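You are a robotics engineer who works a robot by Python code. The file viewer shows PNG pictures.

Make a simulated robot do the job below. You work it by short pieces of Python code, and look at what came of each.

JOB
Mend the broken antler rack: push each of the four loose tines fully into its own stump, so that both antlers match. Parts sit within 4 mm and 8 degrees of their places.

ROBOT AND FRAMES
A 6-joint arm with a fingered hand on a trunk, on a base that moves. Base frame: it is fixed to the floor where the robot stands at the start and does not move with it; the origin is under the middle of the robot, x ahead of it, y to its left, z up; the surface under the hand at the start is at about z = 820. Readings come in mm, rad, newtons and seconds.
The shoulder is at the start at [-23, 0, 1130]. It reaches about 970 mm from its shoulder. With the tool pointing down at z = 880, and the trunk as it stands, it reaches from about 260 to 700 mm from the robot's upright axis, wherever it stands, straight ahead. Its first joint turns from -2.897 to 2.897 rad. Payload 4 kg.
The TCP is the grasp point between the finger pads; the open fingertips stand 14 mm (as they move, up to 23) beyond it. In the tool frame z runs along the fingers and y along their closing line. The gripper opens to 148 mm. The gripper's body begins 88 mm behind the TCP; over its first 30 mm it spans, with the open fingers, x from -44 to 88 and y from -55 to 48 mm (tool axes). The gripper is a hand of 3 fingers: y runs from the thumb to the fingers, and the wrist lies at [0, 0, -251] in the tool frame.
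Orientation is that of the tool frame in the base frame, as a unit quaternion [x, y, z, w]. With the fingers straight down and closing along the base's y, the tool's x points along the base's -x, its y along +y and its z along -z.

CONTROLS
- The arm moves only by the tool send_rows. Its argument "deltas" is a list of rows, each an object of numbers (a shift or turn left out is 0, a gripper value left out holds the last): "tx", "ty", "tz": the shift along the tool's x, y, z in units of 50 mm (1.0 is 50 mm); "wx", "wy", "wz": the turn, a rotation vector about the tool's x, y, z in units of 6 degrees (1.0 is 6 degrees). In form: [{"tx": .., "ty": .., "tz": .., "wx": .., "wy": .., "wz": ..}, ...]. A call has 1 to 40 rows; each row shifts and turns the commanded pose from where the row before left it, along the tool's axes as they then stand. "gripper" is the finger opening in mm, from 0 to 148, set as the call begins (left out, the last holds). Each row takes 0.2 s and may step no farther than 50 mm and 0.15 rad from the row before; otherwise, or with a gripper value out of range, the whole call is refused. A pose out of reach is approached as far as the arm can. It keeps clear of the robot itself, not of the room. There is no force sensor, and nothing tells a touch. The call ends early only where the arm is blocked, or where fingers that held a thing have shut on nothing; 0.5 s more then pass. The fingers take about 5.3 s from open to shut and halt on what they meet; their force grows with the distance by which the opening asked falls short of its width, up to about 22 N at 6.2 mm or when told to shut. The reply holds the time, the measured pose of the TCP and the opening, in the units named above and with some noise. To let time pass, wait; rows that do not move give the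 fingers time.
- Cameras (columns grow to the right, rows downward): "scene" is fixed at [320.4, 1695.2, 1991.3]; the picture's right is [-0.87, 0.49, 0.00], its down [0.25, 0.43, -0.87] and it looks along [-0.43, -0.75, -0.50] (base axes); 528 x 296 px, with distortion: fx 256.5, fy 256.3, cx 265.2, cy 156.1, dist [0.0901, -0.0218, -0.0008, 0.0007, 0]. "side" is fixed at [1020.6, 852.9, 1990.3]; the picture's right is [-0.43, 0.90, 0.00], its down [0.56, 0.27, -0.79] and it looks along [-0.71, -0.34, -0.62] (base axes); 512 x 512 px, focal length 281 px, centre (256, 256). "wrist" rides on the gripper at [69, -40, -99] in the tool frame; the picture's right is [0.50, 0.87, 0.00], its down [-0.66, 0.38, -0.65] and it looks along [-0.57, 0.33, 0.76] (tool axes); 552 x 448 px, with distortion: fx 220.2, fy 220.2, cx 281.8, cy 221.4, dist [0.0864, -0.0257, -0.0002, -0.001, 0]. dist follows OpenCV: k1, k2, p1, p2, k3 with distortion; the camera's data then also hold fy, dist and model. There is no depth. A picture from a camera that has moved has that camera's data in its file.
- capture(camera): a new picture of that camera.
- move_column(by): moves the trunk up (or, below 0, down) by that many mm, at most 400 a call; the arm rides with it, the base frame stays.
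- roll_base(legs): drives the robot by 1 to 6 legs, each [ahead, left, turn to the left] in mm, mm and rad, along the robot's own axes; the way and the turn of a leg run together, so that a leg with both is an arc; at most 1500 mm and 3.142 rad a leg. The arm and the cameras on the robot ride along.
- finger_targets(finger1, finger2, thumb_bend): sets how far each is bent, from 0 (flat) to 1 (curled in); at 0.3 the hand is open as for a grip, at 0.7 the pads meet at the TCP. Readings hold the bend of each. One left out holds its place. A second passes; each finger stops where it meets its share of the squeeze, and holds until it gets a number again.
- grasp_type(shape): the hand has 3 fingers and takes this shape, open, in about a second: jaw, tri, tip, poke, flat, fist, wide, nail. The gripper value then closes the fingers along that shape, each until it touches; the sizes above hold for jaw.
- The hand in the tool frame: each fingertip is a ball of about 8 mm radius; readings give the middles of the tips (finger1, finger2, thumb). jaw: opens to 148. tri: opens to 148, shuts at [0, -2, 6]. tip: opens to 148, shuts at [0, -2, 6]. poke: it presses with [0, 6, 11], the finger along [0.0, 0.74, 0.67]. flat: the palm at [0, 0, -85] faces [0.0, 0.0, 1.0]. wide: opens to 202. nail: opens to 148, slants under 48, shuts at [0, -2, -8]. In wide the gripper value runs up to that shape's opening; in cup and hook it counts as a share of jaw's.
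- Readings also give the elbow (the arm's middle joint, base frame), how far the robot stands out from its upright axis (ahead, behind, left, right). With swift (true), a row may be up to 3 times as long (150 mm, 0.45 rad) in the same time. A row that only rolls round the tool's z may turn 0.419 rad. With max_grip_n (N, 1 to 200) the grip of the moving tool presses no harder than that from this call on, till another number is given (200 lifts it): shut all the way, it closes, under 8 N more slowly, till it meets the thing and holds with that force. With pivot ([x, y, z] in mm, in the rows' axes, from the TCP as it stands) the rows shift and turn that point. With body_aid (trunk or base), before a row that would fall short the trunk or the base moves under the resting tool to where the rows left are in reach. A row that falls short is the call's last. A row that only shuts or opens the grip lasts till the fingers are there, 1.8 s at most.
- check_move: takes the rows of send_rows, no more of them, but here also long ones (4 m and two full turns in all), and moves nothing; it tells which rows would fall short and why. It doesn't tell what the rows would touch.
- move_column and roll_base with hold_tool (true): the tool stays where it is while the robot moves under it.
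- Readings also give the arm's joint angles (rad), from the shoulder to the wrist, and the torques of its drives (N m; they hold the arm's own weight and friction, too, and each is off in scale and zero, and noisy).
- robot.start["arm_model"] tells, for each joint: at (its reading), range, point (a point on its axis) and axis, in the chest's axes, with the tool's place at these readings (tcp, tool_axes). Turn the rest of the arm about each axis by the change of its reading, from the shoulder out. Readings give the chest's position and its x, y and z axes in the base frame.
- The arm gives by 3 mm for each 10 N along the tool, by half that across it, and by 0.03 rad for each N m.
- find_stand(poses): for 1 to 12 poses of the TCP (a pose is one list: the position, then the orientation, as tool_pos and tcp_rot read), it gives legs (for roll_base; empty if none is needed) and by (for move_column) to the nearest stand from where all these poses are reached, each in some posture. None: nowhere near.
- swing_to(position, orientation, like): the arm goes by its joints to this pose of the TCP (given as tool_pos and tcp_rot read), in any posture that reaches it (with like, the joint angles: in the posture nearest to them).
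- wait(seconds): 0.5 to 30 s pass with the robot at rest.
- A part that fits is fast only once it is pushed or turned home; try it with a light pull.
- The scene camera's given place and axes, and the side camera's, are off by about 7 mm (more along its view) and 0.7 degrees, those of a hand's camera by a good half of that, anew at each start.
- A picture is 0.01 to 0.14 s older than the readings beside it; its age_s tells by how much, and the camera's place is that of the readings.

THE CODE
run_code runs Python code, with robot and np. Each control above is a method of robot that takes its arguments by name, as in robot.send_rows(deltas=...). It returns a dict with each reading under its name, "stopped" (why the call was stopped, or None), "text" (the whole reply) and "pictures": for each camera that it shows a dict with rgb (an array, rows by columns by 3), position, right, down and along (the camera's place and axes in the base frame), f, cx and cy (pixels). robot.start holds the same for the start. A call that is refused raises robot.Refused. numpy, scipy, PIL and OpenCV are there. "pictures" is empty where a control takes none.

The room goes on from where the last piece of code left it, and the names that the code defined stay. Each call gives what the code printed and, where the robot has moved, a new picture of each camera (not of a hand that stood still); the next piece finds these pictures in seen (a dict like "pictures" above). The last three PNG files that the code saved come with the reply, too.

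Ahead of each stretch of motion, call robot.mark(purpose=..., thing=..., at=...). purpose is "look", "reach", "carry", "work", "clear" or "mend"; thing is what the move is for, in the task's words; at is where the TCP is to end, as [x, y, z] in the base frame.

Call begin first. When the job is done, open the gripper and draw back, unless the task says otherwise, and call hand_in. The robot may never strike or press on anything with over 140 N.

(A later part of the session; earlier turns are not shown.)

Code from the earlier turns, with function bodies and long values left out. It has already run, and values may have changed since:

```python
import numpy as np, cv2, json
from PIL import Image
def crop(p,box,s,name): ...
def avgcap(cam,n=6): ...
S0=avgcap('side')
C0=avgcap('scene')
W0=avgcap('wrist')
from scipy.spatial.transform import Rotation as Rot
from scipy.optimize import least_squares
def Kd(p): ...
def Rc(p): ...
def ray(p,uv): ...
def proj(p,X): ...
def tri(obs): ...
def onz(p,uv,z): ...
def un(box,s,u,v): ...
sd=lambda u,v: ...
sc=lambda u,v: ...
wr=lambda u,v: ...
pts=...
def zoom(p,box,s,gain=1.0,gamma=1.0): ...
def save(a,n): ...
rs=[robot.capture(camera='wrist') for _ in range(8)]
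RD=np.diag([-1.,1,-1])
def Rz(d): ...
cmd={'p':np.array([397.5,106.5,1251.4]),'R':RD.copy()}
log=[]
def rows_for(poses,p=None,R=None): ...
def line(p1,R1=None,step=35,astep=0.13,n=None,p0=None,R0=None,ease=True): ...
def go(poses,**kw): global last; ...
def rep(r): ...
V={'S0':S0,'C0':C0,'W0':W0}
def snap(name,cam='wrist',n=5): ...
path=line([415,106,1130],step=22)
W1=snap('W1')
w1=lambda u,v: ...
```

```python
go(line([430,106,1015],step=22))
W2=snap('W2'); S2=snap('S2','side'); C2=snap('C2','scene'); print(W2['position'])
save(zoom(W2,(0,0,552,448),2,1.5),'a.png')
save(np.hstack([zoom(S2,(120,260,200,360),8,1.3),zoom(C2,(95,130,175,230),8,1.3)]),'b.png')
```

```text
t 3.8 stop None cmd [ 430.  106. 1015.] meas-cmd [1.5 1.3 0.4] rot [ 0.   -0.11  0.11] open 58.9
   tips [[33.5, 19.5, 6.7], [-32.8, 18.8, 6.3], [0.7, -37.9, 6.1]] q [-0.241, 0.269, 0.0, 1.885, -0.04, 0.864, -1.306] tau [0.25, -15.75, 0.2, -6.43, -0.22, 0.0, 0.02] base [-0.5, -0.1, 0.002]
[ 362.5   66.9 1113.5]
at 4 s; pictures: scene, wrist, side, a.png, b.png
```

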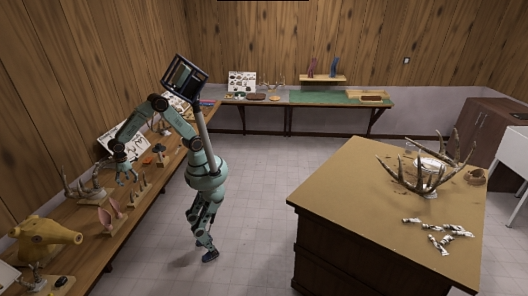

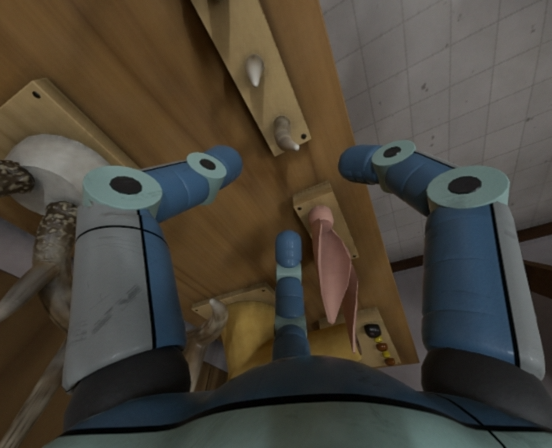

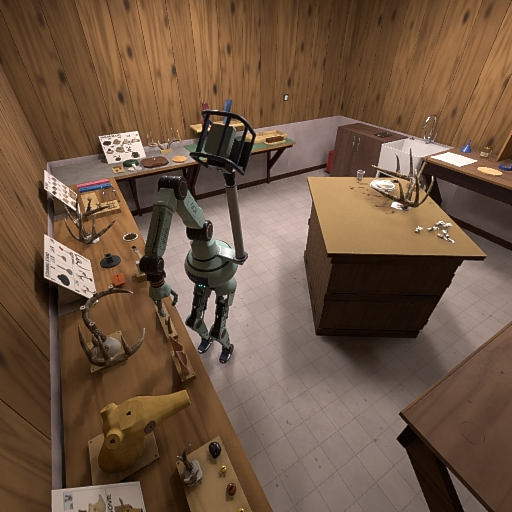

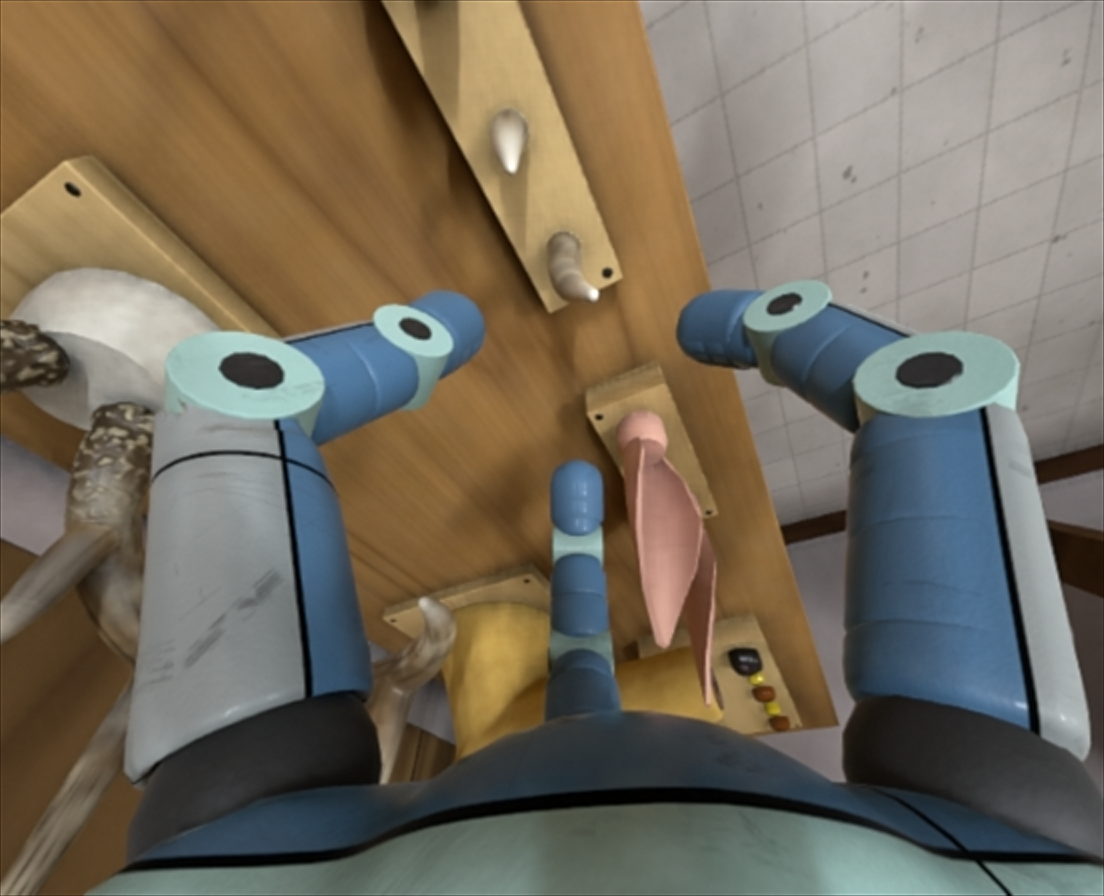

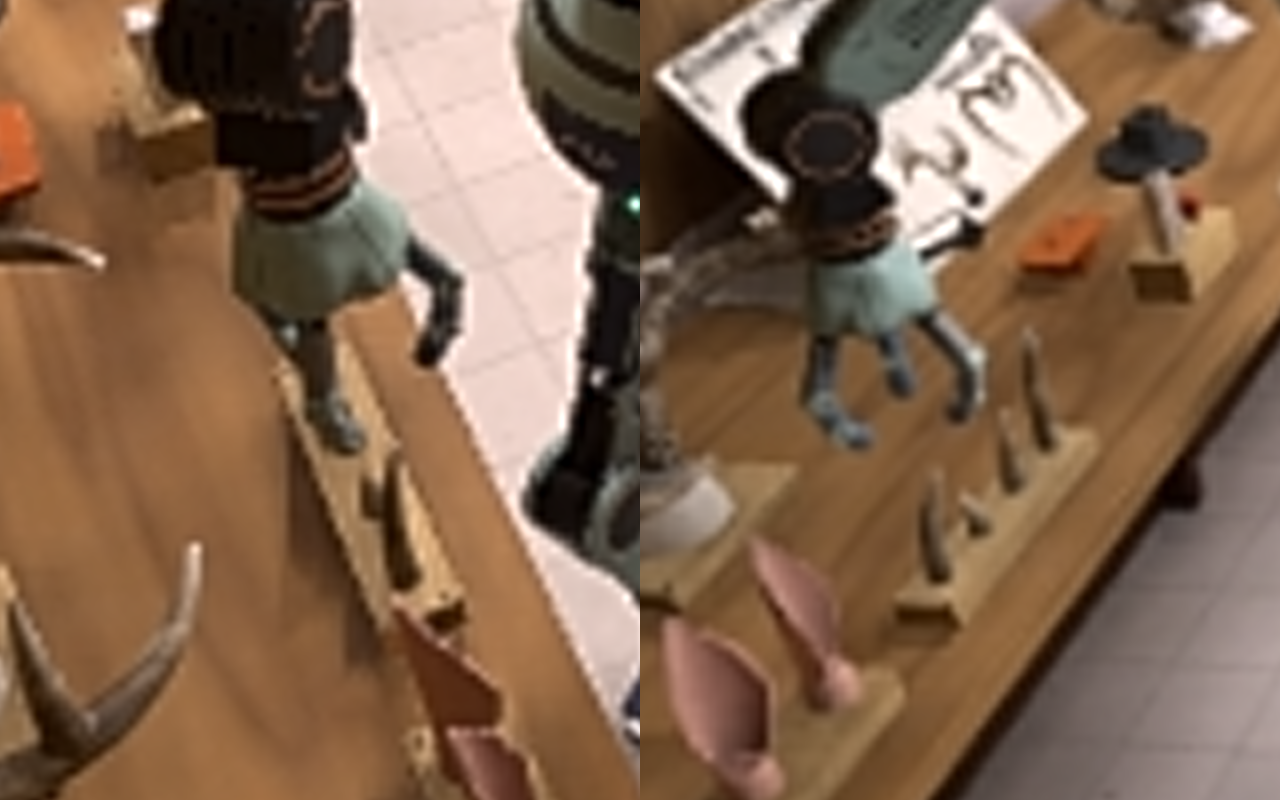

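```python
def Tm(p):
    r=p['rd']; return np.array(r['tool_pos']),Rot.from_quat(r['tcp_rot']).as_matrix()
W0['rd']={k:v for k,v in robot.start.items() if k not in('pictures','text')}; W0['cp']=np.array([397.5,106.5,1251.4]); W0['cR']=RD.copy()
for p in (W0,W1,W2):
    t,R=Tm(p); print(R.T@(p['position']-t), np.round((Rc(p)@R).ravel(),4).tolist())
AM=robot.start['arm_model']
def fk(r,q=None):
    q=np.array(r['joint angles'] if q is None else q); R=np.eye(3); t=np.zeros(3)
    for i in range(7):
        a=np.array(AM['axis'][i]); 
        if not a.any(): continue
        Ri=Rot.from_rotvec(a/np.linalg.norm(a)*(q[i]-AM['at'][i])).as_matrix(); c=np.array(AM['point'][i])
        t=t+R@(c-Ri@c); R=R@Ri
    C=np.array(r['chest axes']).T
    return C@(R@np.array(AM['tcp'])+t)+r['chest position'], C@R@np.array(AM['tool_axes']).T
for p in (W0,W1,W2):
    t,R=fk(p['rd']); print(t-p['cp'],np.degrees(Rot.from_matrix(R@p['cR'].T).as_rotvec()),p['rd']['chest position'],p['rd']['chest axes'])
def sph_outline(p,c,r,n=60):
    d=c-p['position'];L=np.linalg.norm(d);d/=L;a=np.cross(d,[0.3,0.5,0.8]);a/=np.linalg.norm(a);b=np.cross(d,a)
    th=np.linspace(0,2*np.pi,n);rr=r*np.sqrt(1-(r/L)**2)
    return proj(p,c-d*r*r/L+rr*(np.outer(np.cos(th),a)+np.outer(np.sin(th),b)))
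def draw(img,box,s,uv,col=(255,0,0),closed=False,dots=False):
    q=(np.atleast_2d(uv)-box[:2])*s+(s-1)/2
    if dots:
        for x in q: cv2.circle(img,tuple(int(v) for v in np.round(x*16)),32,col,-1,cv2.LINE_AA,4)
    else: cv2.polylines(img,[np.round(q*16).astype(np.int32)],closed,col,1,cv2.LINE_AA,4)
ims=[]
for p,box,s in((W2,(180,130,400,280),5),(W0,(70,80,520,300),2.445)):
    im=zoom(p,box,s,1.7); t,R=Tm(p)
    for f in p['rd']['fingertips']: draw(im,np.array(box),s,sph_outline(p,t+R@np.array(f),8))
    ims.append(im[:,:1100])
save(np.vstack(ims),'a.png')
```

```text
[ 66.88 -39.07 -98.93] [0.4994, 0.8663, 0.0007, -0.6568, 0.3791, -0.6519, -0.565, 0.3251, 0.7583]
[ 68.18 -39.66 -99.94] [0.4991, 0.8665, -0.0007, -0.6563, 0.3775, -0.6533, -0.5659, 0.3265, 0.7571]
[ 68.88 -40.26 -98.24] [0.4974, 0.8675, -0.0017, -0.6579, 0.3759, -0.6526, -0.5655, 0.3257, 0.7577]
[0.06 0.74 0.23] [ 0.06 -0.05  0.07] [-52.1, -0.3, 1134.0] [[0.9919, 0.0, -0.1273], [0.0, 1.0, 0.0], [0.1273, 0.0, 0.9919]]
[-0.73 -0.25 -0.17] [ 0.02  0.03 -0.03] [-52.2, -0.3, 1134.0] [[0.9919, 0.0, -0.1272], [0.0, 1.0, 0.0], [0.1272, 0.0, 0.9919]]
[1.29 0.05 0.13] [-0.   -0.    0.02] [-52.1, -0.3, 1134.0] [[0.9919, 0.0, -0.1273], [0.0, 1.0, 0.0], [0.1273, 0.0, 0.9919]]
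at 4 s; pictures: a.png
```

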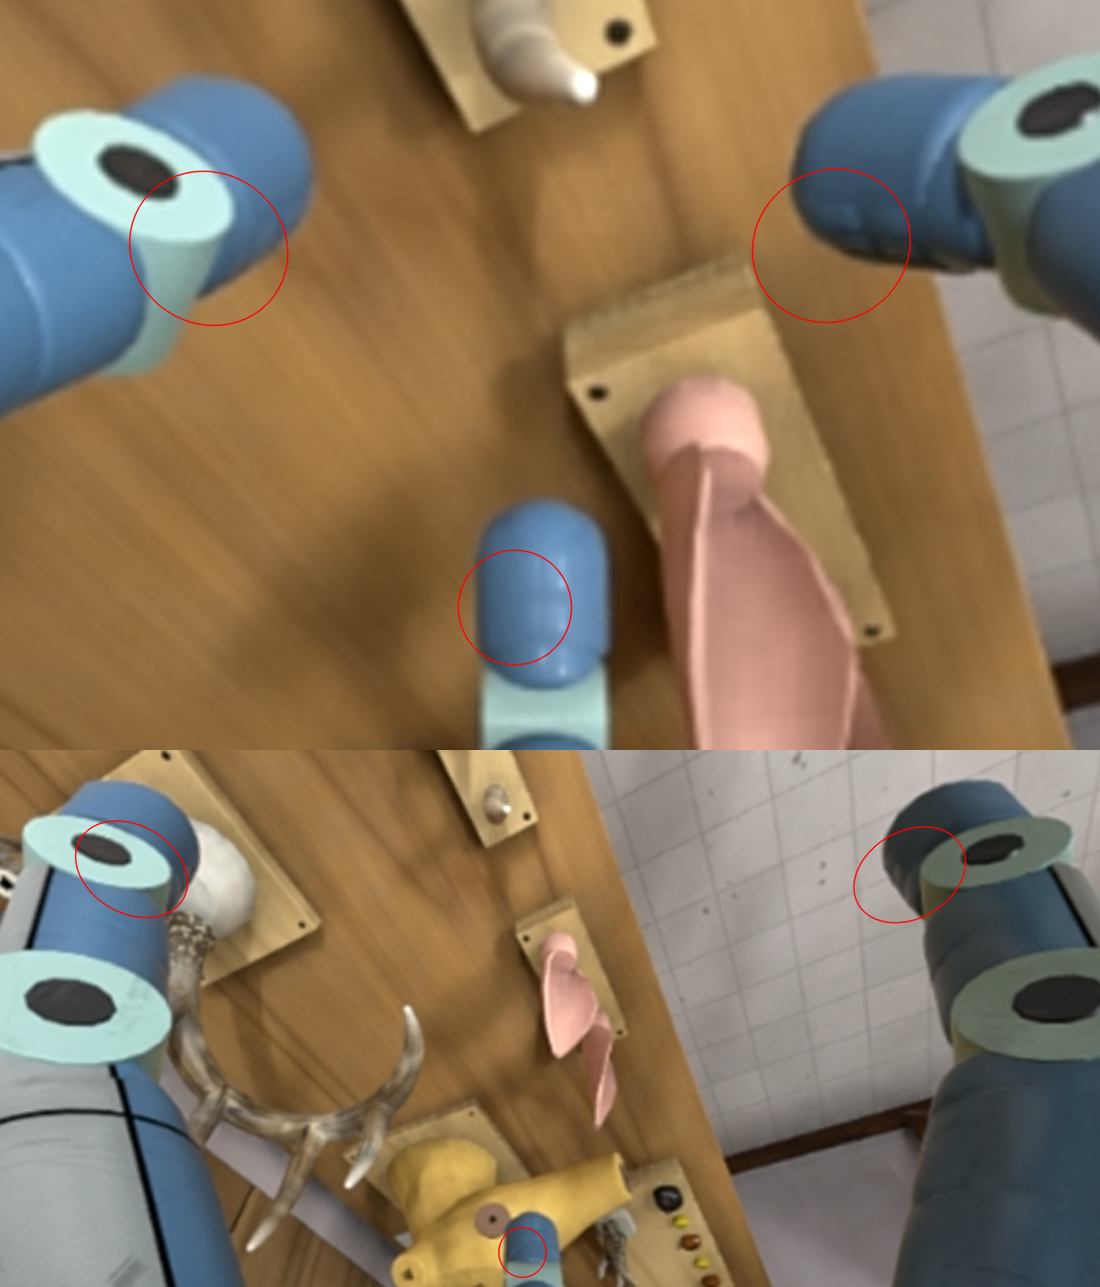

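```python
for p in (W0,W1,W2): print(np.round((Rc(p)@p['cR']).ravel(),4).tolist())
z2=lambda u,v:un((180,130),5,u,v); z0=lambda u,v:un((70,80),2.445,u,v-750)
outl={('W2',2):[z2(205,75),z2(245,80),z2(285,105),z2(305,135),z2(313,170),z2(305,210)],
('W2',0):[z2(885,76),z2(842,88),z2(810,122),z2(793,170),z2(800,212),z2(832,245)],
('W2',1):[z2(480,550),z2(487,525),z2(515,506),z2(545,499),z2(575,507),z2(600,527),z2(607,555)],
('W0',2):[z0(110,781),z0(145,786),z0(178,805),z0(195,830),z0(199,860)],
('W0',0):[z0(985,781),z0(945,783),z0(910,800),z0(888,828),z0(885,858)],
('W0',1):[z0(505,1235),z0(512,1220),z0(531,1212),z0(550,1220),z0(557,1238)]}
CT0=np.array([68.3,-39.7,-98.9]); RC0=Rot.from_matrix([Rc(p)@p['cR'] for p in (W0,W1,W2)]).mean().as_matrix()
def toolcam(x):
    M=Rot.from_rotvec(np.radians(x[3:6])).as_matrix()@RC0
    return dict(position=CT0+x[:3],right=M[0],down=M[1],along=M[2],**{k:W0[k] for k in('f','fy','cx','cy','dist')})
def tipres(x,e):
    c=toolcam(x);r=[]
    for (v,i),uvs in outl.items():
        f=np.array(V[v]['rd']['fingertips'][i]); ang=np.radians([30,150,270][i]);d=np.array([np.cos(ang),np.sin(ang),0])
        rr=f@d; tilt=np.radians(28 if v=='W2' else 5)
        C=d*(rr-e[0]*np.sin(tilt)+e[2])+[0,0,6.2+e[0]*np.cos(tilt)]
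        for uv in uvs:
            o,w=ray(c,uv); r.append((np.linalg.norm(np.cross(C-o,w))-e[1])/0.5)
    return np.array(r)
f=least_squares(lambda x:np.r_[tipres(x[:6],x[6:]),x[:3]/4,x[3:6]/0.4,x[6]/5,(x[7]-8.5)/1,x[8]/2],np.r_[np.zeros(6),0,8.5,0])
print(f.x,np.sqrt(np.diag(np.linalg.inv(f.jac.T@f.jac))),f.fun)
```

```text
[0.5012, 0.8653, 0.0017, -0.6547, 0.3804, -0.6532, -0.5659, 0.3263, 0.7572]
[0.5008, 0.8655, 0.0003, -0.6542, 0.3788, -0.6546, -0.5667, 0.3276, 0.756]
[0.4991, 0.8665, -0.0007, -0.6558, 0.3772, -0.6539, -0.5664, 0.3269, 0.7565]
[-7.81  0.7  -1.78  0.06  0.26  0.07 -1.34  8.87  0.02] [1.07 0.94 0.8  0.22 0.3  0.17 2.06 0.22 1.49] [ 0.96  0.76  0.54  0.17 -0.21 -0.58 -0.12  0.62  0.26  0.41  0.57  0.19 -0.45  0.43 -0.66 -0.34  0.04  1.08  0.4  -0.75 -0.83  0.04  0.07  0.14 -0.23 -0.48
  0.11 -0.1  -0.95  0.05  0.09 -0.27 -0.16 -0.63 -1.95  0.17 -0.45  0.14  0.65  0.16 -0.27  0.37  0.01]
at 4 s; pictures: none, as the robot has not moved
```

```python
from scipy.sparse import lil_matrix
def gray(p): return p['rgbf']@np.array([.35,.5,.15])
def blob(p,uv,r=4,sign=-1):
    g=gray(p); uv=np.array(uv,float)
    for _ in range(3):
        x0,y0=np.round(uv).astype(int); R_=int(r+2)
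        ys,xs=np.mgrid[max(0,y0-R_):min(g.shape[0],y0+R_+1),max(0,x0-R_):min(g.shape[1],x0+R_+1)]
        d=np.hypot(xs-uv[0],ys-uv[1]); a=g[ys,xs]; bg=np.median(a[(d>r-0.5)&(d<r+1.5)])
        w=sign*(a-bg); w=np.clip(w-0.25*w[d<r].max(),0,None)*(d<r)
        uv=np.array([(w*xs).sum(),(w*ys).sum()])/w.sum()
    return uv
OBS={}
def add(k,v,uv,s=0.6,b=None):
    uv=np.array(uv,float)
    if b: uv=blob(V[v],uv,b); s=0.2 if v[0]=='W' else 0.3
    OBS.setdefault(k,{})[v]=(uv,s)
h2=lambda u,v:un((0,0),2,u,v)
add('hscrew','W0',wr(856,321)[1],b=3);add('hscrew','W1',h2(585,237),b=3.5);add('hscrew','W2',h2(607,272),b=4.5)
add('escrew','W0',wr(855,470)[1],b=2.5);add('escrew','W1',h2(581,356),b=3);add('escrew','W2',h2(599,417),b=3.5)
add('escrew2','W0',wr(970,586)[1],b=2);add('escrew2','W1',h2(672,441),b=2);add('escrew2','W2',h2(708,512),b=2.5)
add('pSW','W0',wr(413,246)[1],b=3.5);add('pSW','W1',h2(202,175),b=4.5);add('pSW','W2',h2(72,189),b=6);add('pSW','S0',sd(411,717)[1],b=2)
add('pNW','W0',wr(580,454)[1],b=3);add('pNW','C0',sc(468,588)[1],.6)
add('pNE','S0',sd(232,977)[1],b=2);add('pNE','C0',sc(305,583)[1],.7)
add('pSE','W1',h2(90,253),b=4.5);add('pSE','S0',sd(205,797)[1],b=2)
add('fscrew','W0',wr(789,686)[1],b=2);add('fscrew','W1',h2(526,511),b=2);add('fscrew','W2',h2(527,580),b=2)
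for k in('stA','stB','stC','stD','beamtip','goodtip','t1tip','t2tip','t3tip','t4tip','g2tip','g3tip','g4tip'):
    for p,uv in pts[k]: add(k,'S0' if p is S0 else 'C0' if p is C0 else 'W0',uv,0.8)
add('goodtip','W1',h2(458,454));add('goodtip','W2',h2(425,602));add('goodtip','W0',un((120,140),7,817,320))
add('t1tip','W0',un((200,0),8,619,833));add('t1tip','W1',un((255,90),11,314,324));add('t1tip','W2',z2(584,89))
add('t2tip','W0',un((200,0),8,462,600));add('t2tip','W1',un((232,45),11,826-550,378));add('t2tip','W2',h2(512,166))
add('t3tip','W0',un((200,0),8,207,104))
add('g4tip','W0',un((120,140),7,648,827));add('g4tip','W1',h2(389,651));add('g3tip','W0',un((120,140),7,367,1005));add('g2tip','W1',h2(75,766))
CAM={}; PT={}; DEV={}; HE=f.x[:6].copy(); FX={'S':np.zeros(6),'C':np.zeros(6)}; EE=f.x[6:].copy()
def nominal(p):
    # best tool pose from FK, reading and camera's place
    if 'nom' not in p:
        t,R=fk(p['rd']); t2,R2=Tm(p); R3=Rc(p).T@RC0; t3=p['position']-R3@CT0
        p['nom']=(0.3*t2+0.7*t3, Rot.from_matrix([R2,R3]).mean([.3,.7]).as_matrix())
    return p['nom']
def toolpose(v,d=None):
    t,R=nominal(V[v]); d=DEV.get(v,np.zeros(6)) if d is None else d
    return t+d[:3],Rot.from_rotvec(np.radians(d[3:])).as_matrix()@R
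def camat(t,R,he=None):
    c=toolcam(HE if he is None else he)
    c['position']=t+R@c['position']
    for k in('right','down','along'): c[k]=R@c[k]
    return c
def cam(v,he=None,fx=None,d=None):
    p=V[v]
    if v[0]=='W': c=camat(*toolpose(v,d),he)
    else:
        x=(fx or FX)[v[0]]; M=Rot.from_rotvec(np.radians(x[3:])).as_matrix()@Rc(p)
        c=dict(position=p['position']+x[:3],right=M[0],down=M[1],along=M[2],**{k:p[k] for k in('f','fy','cx','cy','dist') if k in p})
    c['rgbf']=p['rgbf']; return c
SAMEZ=[('pSW','pNW'),('pSW','pNE'),('pSW','pSE')]
def BA(verbose=True):
    global HE,EE
    ks=[k for k in OBS if len(OBS[k])>1]; vs=sorted({v for k in ks for v in OBS[k]}); ws=[v for v in vs if v[0]=='W']
    for k in ks:
        if k not in PT: PT[k]=tri([(cam(v),o[0]) for v,o in OBS[k].items()])[0]
    x0=np.r_[HE,EE,FX['S'],FX['C'],np.concatenate([DEV.get(v,np.zeros(6)) for v in ws]),np.concatenate([PT[k] for k in ks])]
    o1=21+6*len(ws)
    per={v:([i for i,k in enumerate(ks) if v in OBS[k]],np.array([OBS[k][v][0] for k in ks if v in OBS[k]]),np.array([OBS[k][v][1] for k in ks if v in OBS[k]])) for v in vs}
    def res(x,det=False):
        fx={'S':x[9:15],'C':x[15:21]}; X=x[o1:].reshape(-1,3); r=[];D={}
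        for v in vs:
            d=x[21+6*ws.index(v):][:6] if v in ws else None
            i,uv,s=per[v]; e=(proj(cam(v,x[:6],fx,d),X[i]).reshape(-1,2)-uv); r.append((e/s[:,None]).ravel()); D[v]=e
        if det: return D
        r+=[tipres(x[:6],x[6:9])/1.5,x[:3]/5,x[3:6]/.35,[x[6]/3,(x[7]-8.5),x[8]/2]]
        r+=[x[9:21]/np.tile([7,7,7,.6,.6,.6],2),x[21:o1]/np.tile([.4,.4,.4,.06,.06,.06],len(ws))]
        r+=[[(X[ks.index(a),2]-X[ks.index(b),2])/.3 for a,b in SAMEZ if a in ks and b in ks]]
        return np.concatenate(r)
    s=least_squares(res,x0,loss='soft_l1',f_scale=2,x_scale='jac',max_nfev=30); x=s.x; sg=np.sqrt(np.diag(np.linalg.inv(s.jac.T@s.jac)))
    HE=x[:6];EE=x[6:9];FX['S']=x[9:15];FX['C']=x[15:21]
    for j,v in enumerate(ws): DEV[v]=x[21+6*j:27+6*j]
    for i,k in enumerate(ks): PT[k]=x[o1+3*i:o1+3*i+3]
    print('cost',s.cost,len(s.fun),'HE',HE,sg[:6],EE,FX)
    if verbose:
        for v in ws: print(v,DEV[v])
        for i,k in enumerate(ks):
            if not k.startswith('_'): print(k,PT[k],sg[o1+3*i:o1+3*i+3])
    for v,e in res(x,True).items():
        for i,ee,s_ in zip(per[v][0],e,per[v][2]):
            if np.abs(ee).max()>2.5*s_: print('  big',v,ks[i],ee)
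BA()
```

```text
cost 19.894959013420458 198 HE [-8.01 -1.34 -1.18  0.37 -0.44 -0.31] [1.04 0.79 1.16 0.16 0.18 0.14] [-0.94  8.96  0.39] {'S': array([ 0.43, -0.28,  1.88,  0.17,  0.18,  0.55]), 'C': array([ 2.99,  3.78, -0.67,  0.63,  0.62,  0.52])}
W0 [ 0.2   0.34  0.08  0.05 -0.04  0.  ]
W1 [-0.27  0.01 -0.37  0.    0.05 -0.01]
W2 [ 0.05 -0.36  0.27 -0.03 -0.02  0.01]
hscrew [441.91 138.73 849.32] [1.64 1.53 4.35]
escrew [532.29 191.6  853.71] [1.78 1.54 2.7 ]
escrew2 [574.93 337.8  853.9 ] [1.87 2.05 2.47]
pSW [ 553.49 -124.07  838.69] [1.56 1.57 2.27]
pNW [636.59   0.79 838.69] [1.75 1.45 2.29]
pNE [743.79 -68.96 838.7 ] [2.23 2.81 2.29]
pSE [ 661.83 -196.19  838.72] [1.98 2.   2.28]
fscrew [781.56 256.5  837.42] [2.88 2.02 2.91]
stA [ 626.27 -151.66  974.88] [2.78 2.46 3.7 ]
stB [ 598.04 -227.49 1012.49] [ 3.88 10.01  8.32]
stC [ 512.86 -244.4  1026.77] [ 4.41 10.64  8.6 ]
stD [ 453.21 -210.84 1019.81] [ 4.75 10.55  9.06]
beamtip [ 427.66  -91.07 1014.84] [1.99 2.79 5.65]
goodtip [ 560.7   105.12 1011.41] [1.9  1.03 1.73]
t1tip [423.79 110.45 951.96] [1.47 1.19 3.51]
t2tip [414.3   67.11 893.37] [1.77 1.02 7.05]
t3tip [369.69  -0.26 924.49] [1.5  1.79 8.25]
t4tip [337.53 -20.48 980.18] [4.92 8.87 8.53]
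g2tip [ 723.31   -8.21 1154.53] [2.83 1.37 1.61]
g3tip [ 714.18   72.45 1132.2 ] [2.68 1.46 2.11]
g4tip [ 661.88  115.19 1098.14] [2.4  1.23 1.77]
at 4 s; pictures: none, as the robot has not moved
```

```python
def circ(c,r,n=(0,0,1),m=60):
    n=np.array(n,float);n/=np.linalg.norm(n);a=np.cross([0,1,0],n);a/=np.linalg.norm(a);b=np.cross(n,a);th=np.linspace(0,2*np.pi,m)
    return np.array(c)+r*(np.outer(np.cos(th),a)+np.outer(np.sin(th),b))
c=cam('W2')
for z in (848,852,856): print(onz(c,h2(564,249),z),onz(c,h2(509,128),z))
b1=onz(c,h2(564,249),852)
box=np.array((230,45,330,160));im=zoom(W2,box,9,1.6)
im2=im.copy();draw(im2,box,9,proj(c,circ(b1,9)));draw(im2,box,9,proj(c,circ(onz(c,h2(509,128),852),9)))
save(np.hstack([im[:,100:750],im2[:,100:750]]),'a.png')
```

```text
[443.55 110.32 848.  ] [409.61  59.96 848.  ]
[442.46 109.65 852.  ] [409.03  60.04 852.  ]
[441.37 108.97 856.  ] [408.44  60.12 856.  ]
at 4 s; pictures: a.png
```

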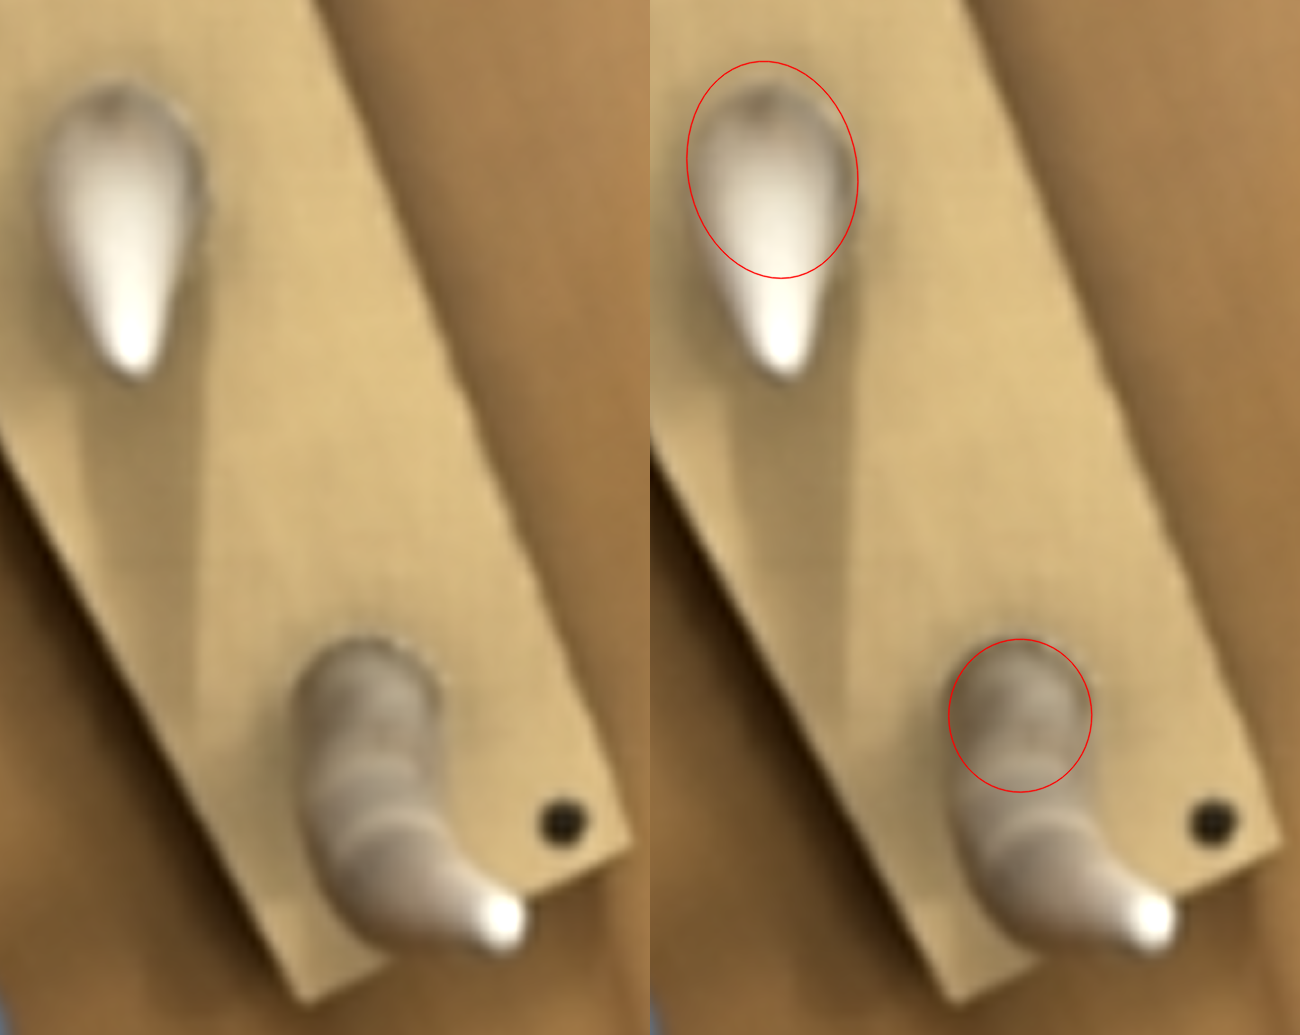

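```python
go(line([438,109.5,925],step=18))
W3=snap('W3')
def autoblob(v,ks,r):
    for k in ks:
        uv=proj(cam(v),PT[k]); add(k,v,uv,b=r[k] if isinstance(r,dict) else r); print(k,uv,OBS[k][v][0]-uv)
def overlay(v,box=(0,0,552,448),s=2,gain=1.5,extra=[]):
    box=np.array(box);c=cam(v);im=zoom(V[v],box,s,gain)
    for k,X in PT.items():
        if k.startswith('_'): continue
        d=X-c['position']
        if d@c['along']>0.45*np.linalg.norm(d): draw(im,box,s,proj(c,X),dots=True)
    for e in extra: draw(im,box,s,proj(c,e),(0,255,0))
    return im
save(overlay('W3',extra=[circ(b1,9)]),'a.png')
save(zoom(W3,(230,50,350,240),6,1.6),'b.png')
```

```text
t 5.5 stop None cmd [438.  109.5 925. ] meas-cmd [-0.2  1.8  0.3] rot [ 0.   -0.11  0.11] open 58.9
   tips [[33.5, 19.5, 6.7], [-32.8, 18.8, 6.3], [0.7, -37.9, 6.1]] q [-0.239, 0.442, 0.0, 1.918, -0.049, 0.658, -1.295] tau [0.38, -17.57, 0.23, -5.88, -0.23, 0.04, -0.04] base [-0.5, -0.1, 0.002]
at 6 s; pictures: scene, wrist, side, a.png, b.png
```

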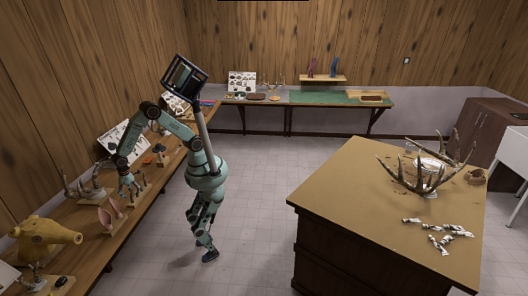

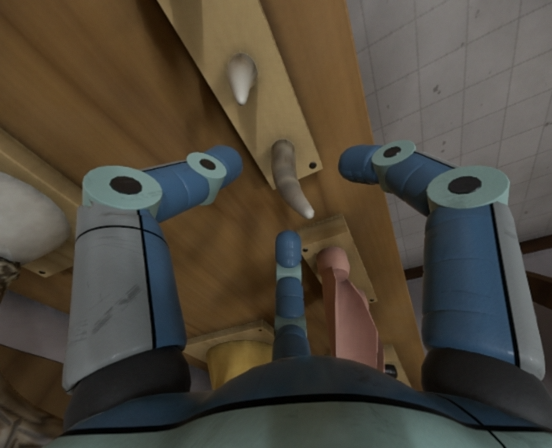

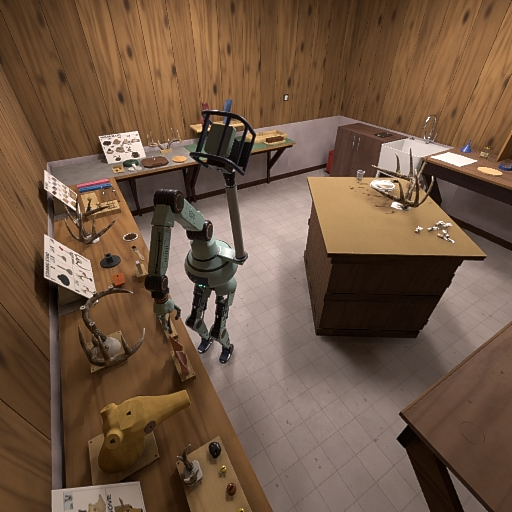

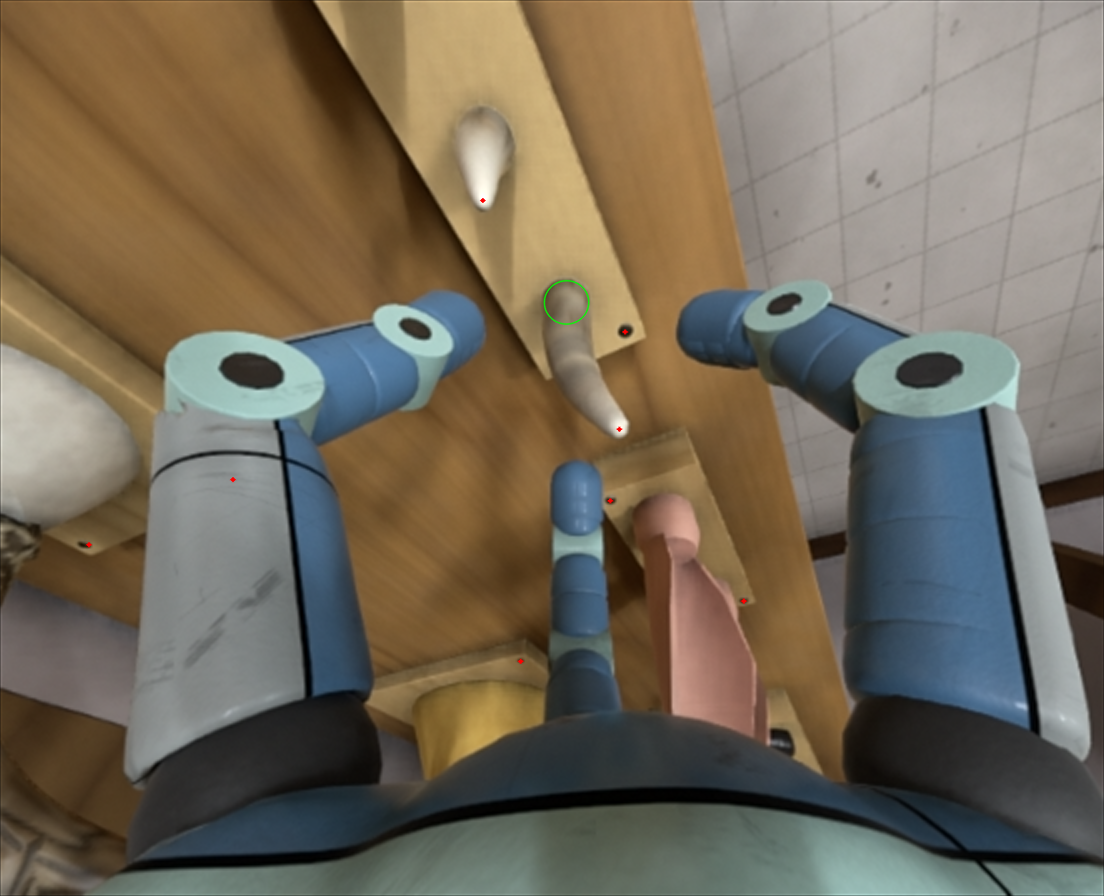

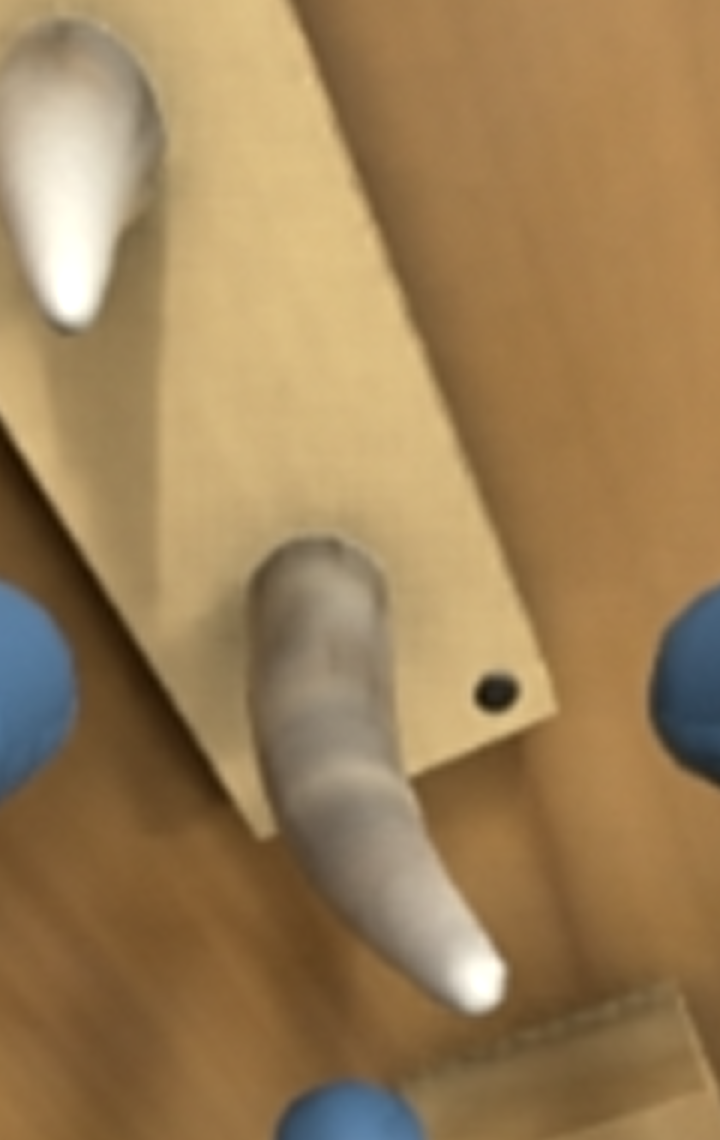

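```python
autoblob('W3',['hscrew','escrew','escrew2','pNW','fscrew'],{'hscrew':5.5,'escrew':4,'escrew2':2.5,'pNW':4,'fscrew':2.2})
add('t1tip','W3',un((230,50),6,479,982));add('t2tip','W3',un((230,50),6,72,303))
add('hc1','W3',un((230,50),6,259,839),.4);add('hc1','W2',un((230,45),9,404,1006),.4);add('hc1','W1',un((255,90),11,182,497),.4);add('hc1','W0',un((200,0),8,551,962),.4)
add('hc2','W3',un((230,50),6,559,711),.4);add('hc2','W2',un((230,45),9,735,845),.4);add('hc2','W1',un((255,90),11,479,338),.4);add('hc2','W0',un((200,0),8,722,871),.4)
SAMEZ+=[('hc1','hc2'),('hc1','hscrew')]
BA()
zh=PT['hc1'][2]; b1=onz(cam('W3'),un((230,50),6,319,603),zh);print(b1)
```

```text
hscrew [312.1  165.48] [ 0.07 -0.31]
escrew [304.69 249.91] [0.06 0.02]
escrew2 [371.41 300.04] [-0.13 -0.13]
pNW [116.01 239.31] [-2.74 -2.58]
fscrew [259.85 330.17] [ 0.06 -0.36]
cost 37.3490237788017 236 HE [-8.13 -1.17 -1.28  0.26 -0.41 -0.31] [1.01 0.74 1.14 0.12 0.14 0.13] [-0.86  8.95  0.4 ] {'S': array([-0.26,  0.74,  2.5 ,  0.18,  0.25,  0.58]), 'C': array([ 2.94,  3.49, -0.69,  0.55,  0.63,  0.65])}
W0 [ 0.2   0.33  0.11  0.03 -0.03 -0.01]
W1 [-0.28 -0.03 -0.41 -0.01  0.06 -0.02]
W2 [-0.07 -0.41  0.17 -0.02  0.   -0.01]
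W3 [ 0.13  0.07  0.08  0.01 -0.02  0.04]
hscrew [441.16 138.04 850.74] [1.23 1.05 2.16]
escrew [530.97 190.54 855.15] [1.35 1.1  1.63]
escrew2 [574.18 336.65 854.09] [1.47 1.43 1.63]
pSW [ 553.75 -125.38  837.16] [1.43 1.24 1.88]
pNW [635.91  -2.49 837.14] [2.11 1.16 1.89]
pNE [744.12 -70.21 837.17] [2.1  2.67 1.91]
pSE [ 662.41 -197.76  837.2 ] [1.78 1.59 1.9 ]
fscrew [780.94 255.96 836.73] [2.04 1.55 1.9 ]
stA [ 626.52 -152.87  973.92] [2.73 2.34 3.62]
stB [ 598.45 -228.63 1011.83] [3.85 9.98 8.25]
stC [ 513.29 -245.38 1026.39] [ 4.38 10.62  8.53]
stD [ 453.56 -211.8  1019.46] [ 4.71 10.53  8.94]
beamtip [ 427.56  -92.08 1013.79] [1.96 2.75 5.6 ]
goodtip [ 560.5   104.88 1011.12] [1.87 0.97 1.66]
t1tip [423.35 110.17 952.37] [1.18 0.91 1.71]
t2tip [413.44  67.31 896.62] [1.56 0.8  4.9 ]
t3tip [369.14  -0.69 925.1 ] [1.44 1.71 8.12]
t4tip [337.6  -21.28 980.05] [4.91 8.86 8.48]
g2tip [ 723.67   -8.44 1154.09] [2.8  1.34 1.48]
g3tip [ 714.35   72.03 1131.62] [2.63 1.42 2.05]
g4tip [ 661.88  114.92 1097.65] [2.36 1.19 1.71]
hc1 [479.71 120.51 850.7 ] [1.44 1.01 2.16]
hc2 [438.8  147.85 850.69] [1.25 1.13 2.17]
  big W0 pNW [-0.89 -0.79]
[442.31 109.51 850.7 ]
at 6 s; pictures: none, as the robot has not moved
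```

```python
del OBS['pNW']['W3']; add('pNE','W3',h2(84,545),b=4)
go(line([441.5,109.5,877.5],step=10),gripper=32)
W4=snap('W4')
save(overlay('W4',extra=[circ(b1,9)]),'a.png')
save(zoom(W4,(220,130,380,320),6,1.6),'b.png')
```

```text
t 7.1 stop None cmd [441.5 109.5 877.5] meas-cmd [ 0.6 -0.2 -0.9] rot [ 0.   -0.11  0.11] open 32.0
   tips [[21.0, 12.4, 5.9], [-20.8, 11.5, 6.7], [0.5, -24.5, 5.8]] q [-0.234, 0.543, 0.0, 1.916, -0.056, 0.559, -1.292] tau [0.41, -19.22, 0.07, -4.87, -0.25, -0.01, 0.01] base [-0.5, -0.1, 0.002]
at 7 s; pictures: scene, wrist, side, a.png, b.png
```

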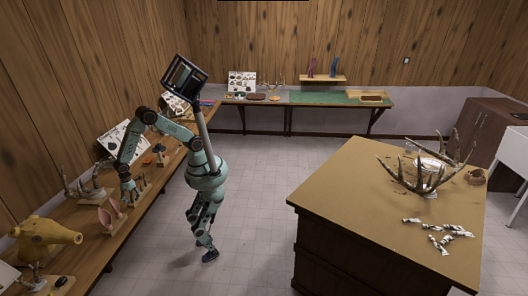

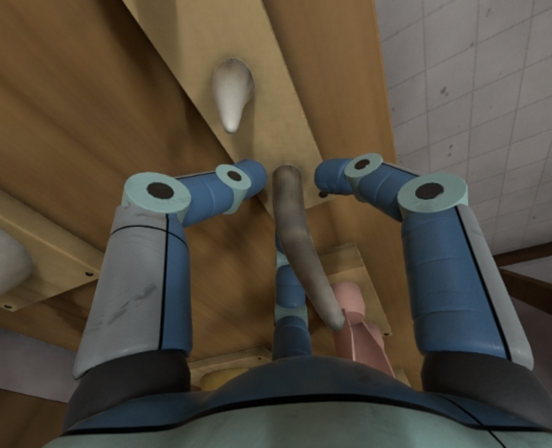

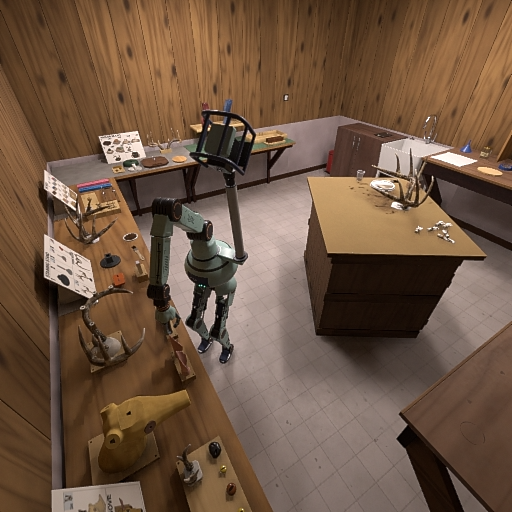

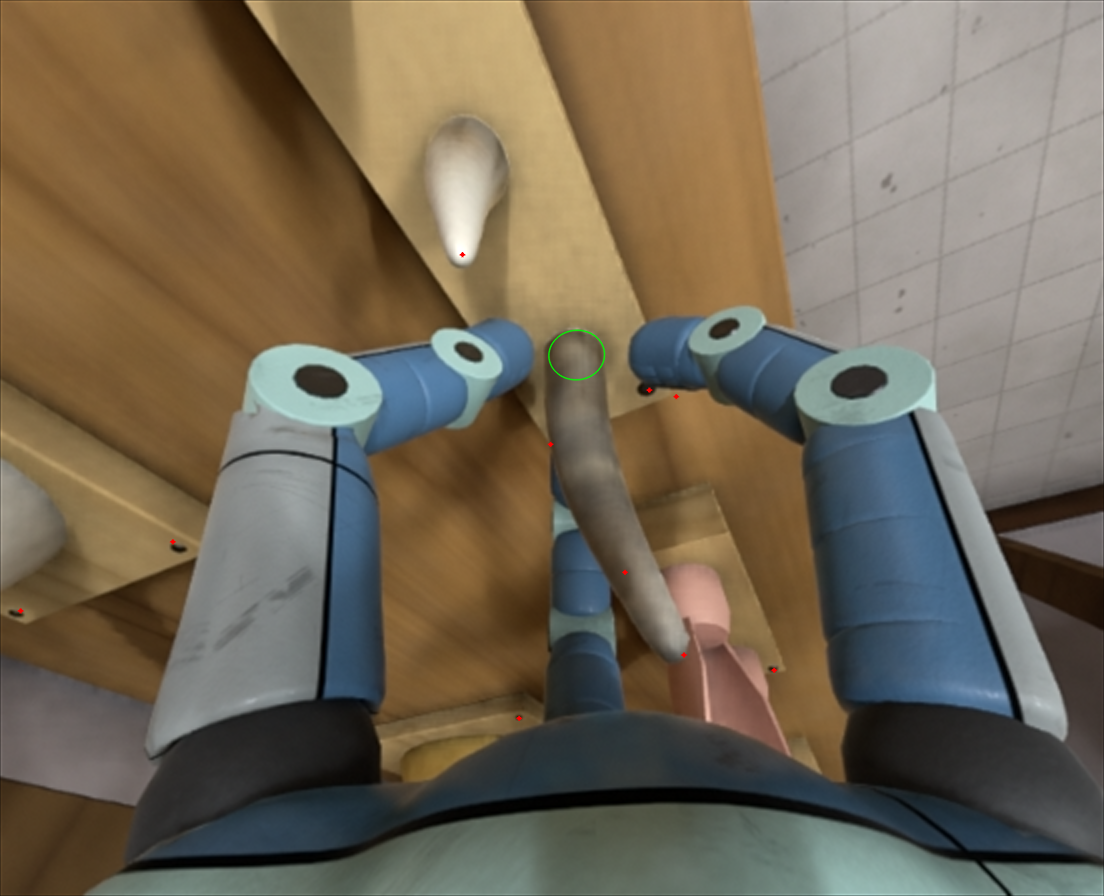

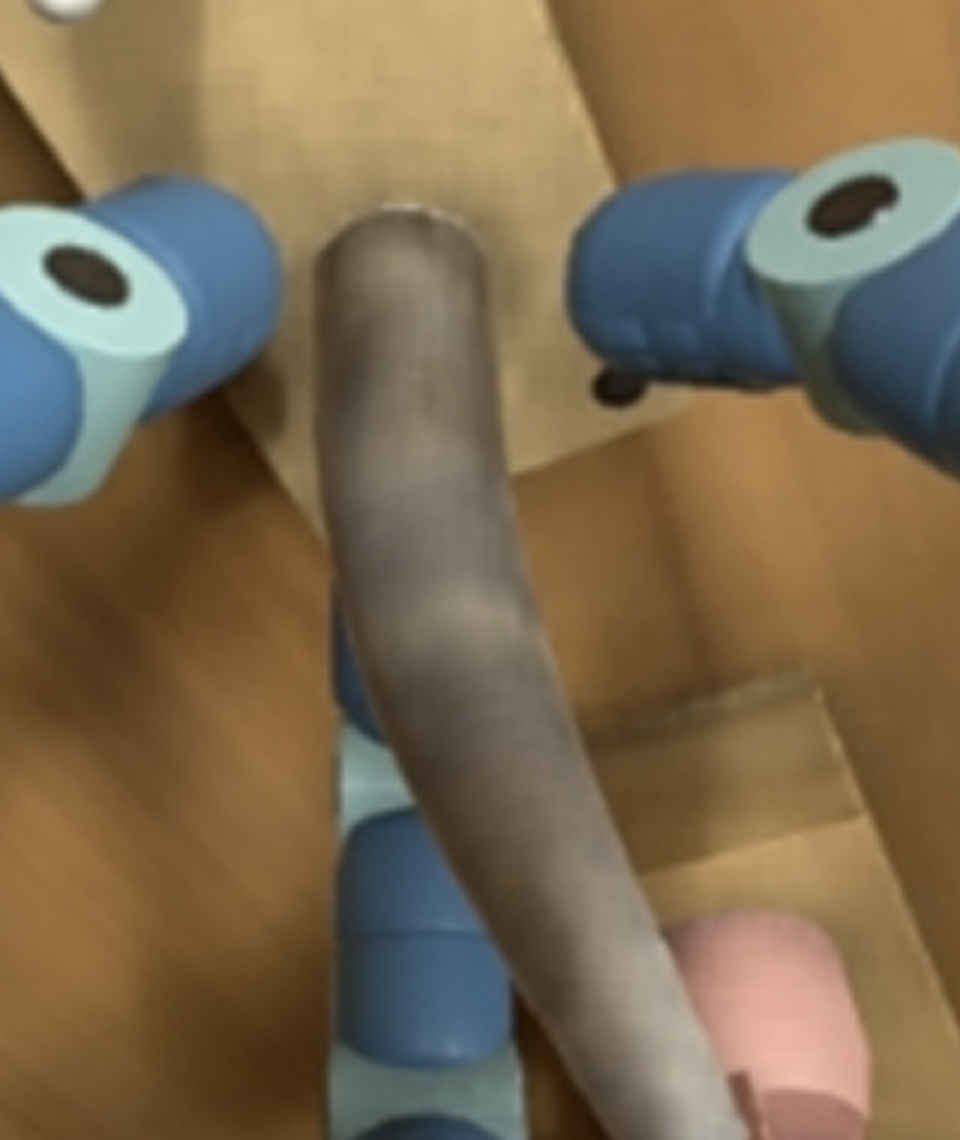

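```python
add('pNW','W4',h2(178,547),b=5.5);add('pNE','W4',h2(16,612),b=5);add('hscrew','W4',un((220,130),6,620,385),.4)
autoblob('W4',['escrew2','fscrew'],2.5)
add('t1tip','W4',h2(676,646),1.2);add('t2tip','W4',h2(461,256),.6)
BA()
zh=PT['hc1'][2]; b1=onz(cam('W4'),un((220,130),6,401,280),zh);t,R=toolpose('W4');print(b1,R.T@(b1-t),R.T@(PT['t1tip']-t),t)
```

```text
escrew2 [386.59 334.62] [-0.84 -0.5 ]
fscrew [259.08 358.65] [-0.15 -0.39]
cost 26.30601243388657 256 HE [-7.94 -1.46 -1.12  0.42 -0.48 -0.29] [1.01 0.73 1.15 0.1  0.13 0.13] [-0.97  8.98  0.4 ] {'S': array([ 1.22, -0.8 ,  2.  ,  0.29,  0.07,  0.25]), 'C': array([ 3.24,  3.89, -1.16,  0.67,  0.61,  0.41])}
W0 [ 0.2   0.33  0.08  0.07 -0.04 -0.02]
W1 [-0.19  0.   -0.35  0.    0.04 -0.02]
W2 [ 0.19 -0.36  0.28 -0.05 -0.01  0.02]
W3 [ 0.19 -0.11 -0.04 -0.02 -0.02  0.04]
W4 [-0.45  0.13  0.01  0.04  0.03 -0.02]
hscrew [442.98 139.68 846.13] [1.13 0.9  1.66]
escrew [532.85 192.03 853.31] [1.26 0.98 1.52]
escrew2 [575.8  338.83 853.17] [1.34 1.19 1.42]
pSW [ 553.22 -123.18  839.93] [1.29 1.   1.45]
pNW [636.1    1.51 839.81] [1.38 0.98 1.43]
pNE [744.42 -70.49 840.12] [1.81 1.29 1.47]
pSE [ 661.41 -195.14  839.95] [1.57 1.28 1.49]
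fscrew [783.82 257.77 836.08] [1.74 1.38 1.6 ]
stA [ 625.79 -150.81  975.85] [2.62 2.2  3.45]
stB [ 597.33 -226.2  1013.91] [3.75 9.85 8.11]
stC [ 512.2  -242.47 1028.17] [ 4.3  10.44  8.37]
stD [ 452.75 -208.71 1021.03] [ 4.65 10.36  8.87]
beamtip [ 427.65  -90.46 1015.47] [1.93 2.63 5.43]
goodtip [ 560.99  105.26 1011.45] [1.82 0.95 1.62]
t1tip [424.41 110.83 950.53] [1.07 0.8  1.28]
t2tip [414.52  67.25 893.51] [1.26 0.75 2.6 ]
t3tip [369.96   0.06 924.56] [1.42 1.66 8.01]
t4tip [337.74 -18.75 980.43] [4.87 8.74 8.38]
g2tip [ 722.82   -8.01 1154.9 ] [2.7  1.31 1.43]
g3tip [ 713.96   72.57 1132.65] [2.55 1.41 1.99]
g4tip [ 661.93  115.3  1098.44] [2.31 1.18 1.68]
hc1 [482.34 121.83 846.12] [1.25 0.89 1.68]
hc2 [440.56 149.68 846.11] [1.15 0.96 1.7 ]
[443.73 109.85 846.12] [-2.12  0.04 30.86] [ 17.26   1.09 -73.54] [441.63 109.79 876.98]
at 7 s; pictures: none, as the robot has not moved
```

```python
go(line([442.4,109.4,875.5],n=1)*4,gripper=0)
W5=snap('W5')
save(overlay('W5',(200,120,400,350),5,extra=[circ(b1,9.3)]),'a.png')
```

```text
t 8.4 stop None cmd [442.4 109.4 875.5] meas-cmd [ 0.5 -0.4 -1. ] rot [ 0.   -0.11  0.11] open 15.9
   tips [[12.4, 6.7, 5.5], [-13.0, 9.6, 5.1], [-0.6, -12.6, 5.3]] q [-0.234, 0.55, 0.0, 1.911, -0.056, 0.557, -1.292] tau [0.5, -18.35, 0.11, -5.13, -0.18, 0.1, -0.04] base [-0.5, -0.1, 0.002]
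at 8 s; pictures: scene, wrist, side, a.png
```

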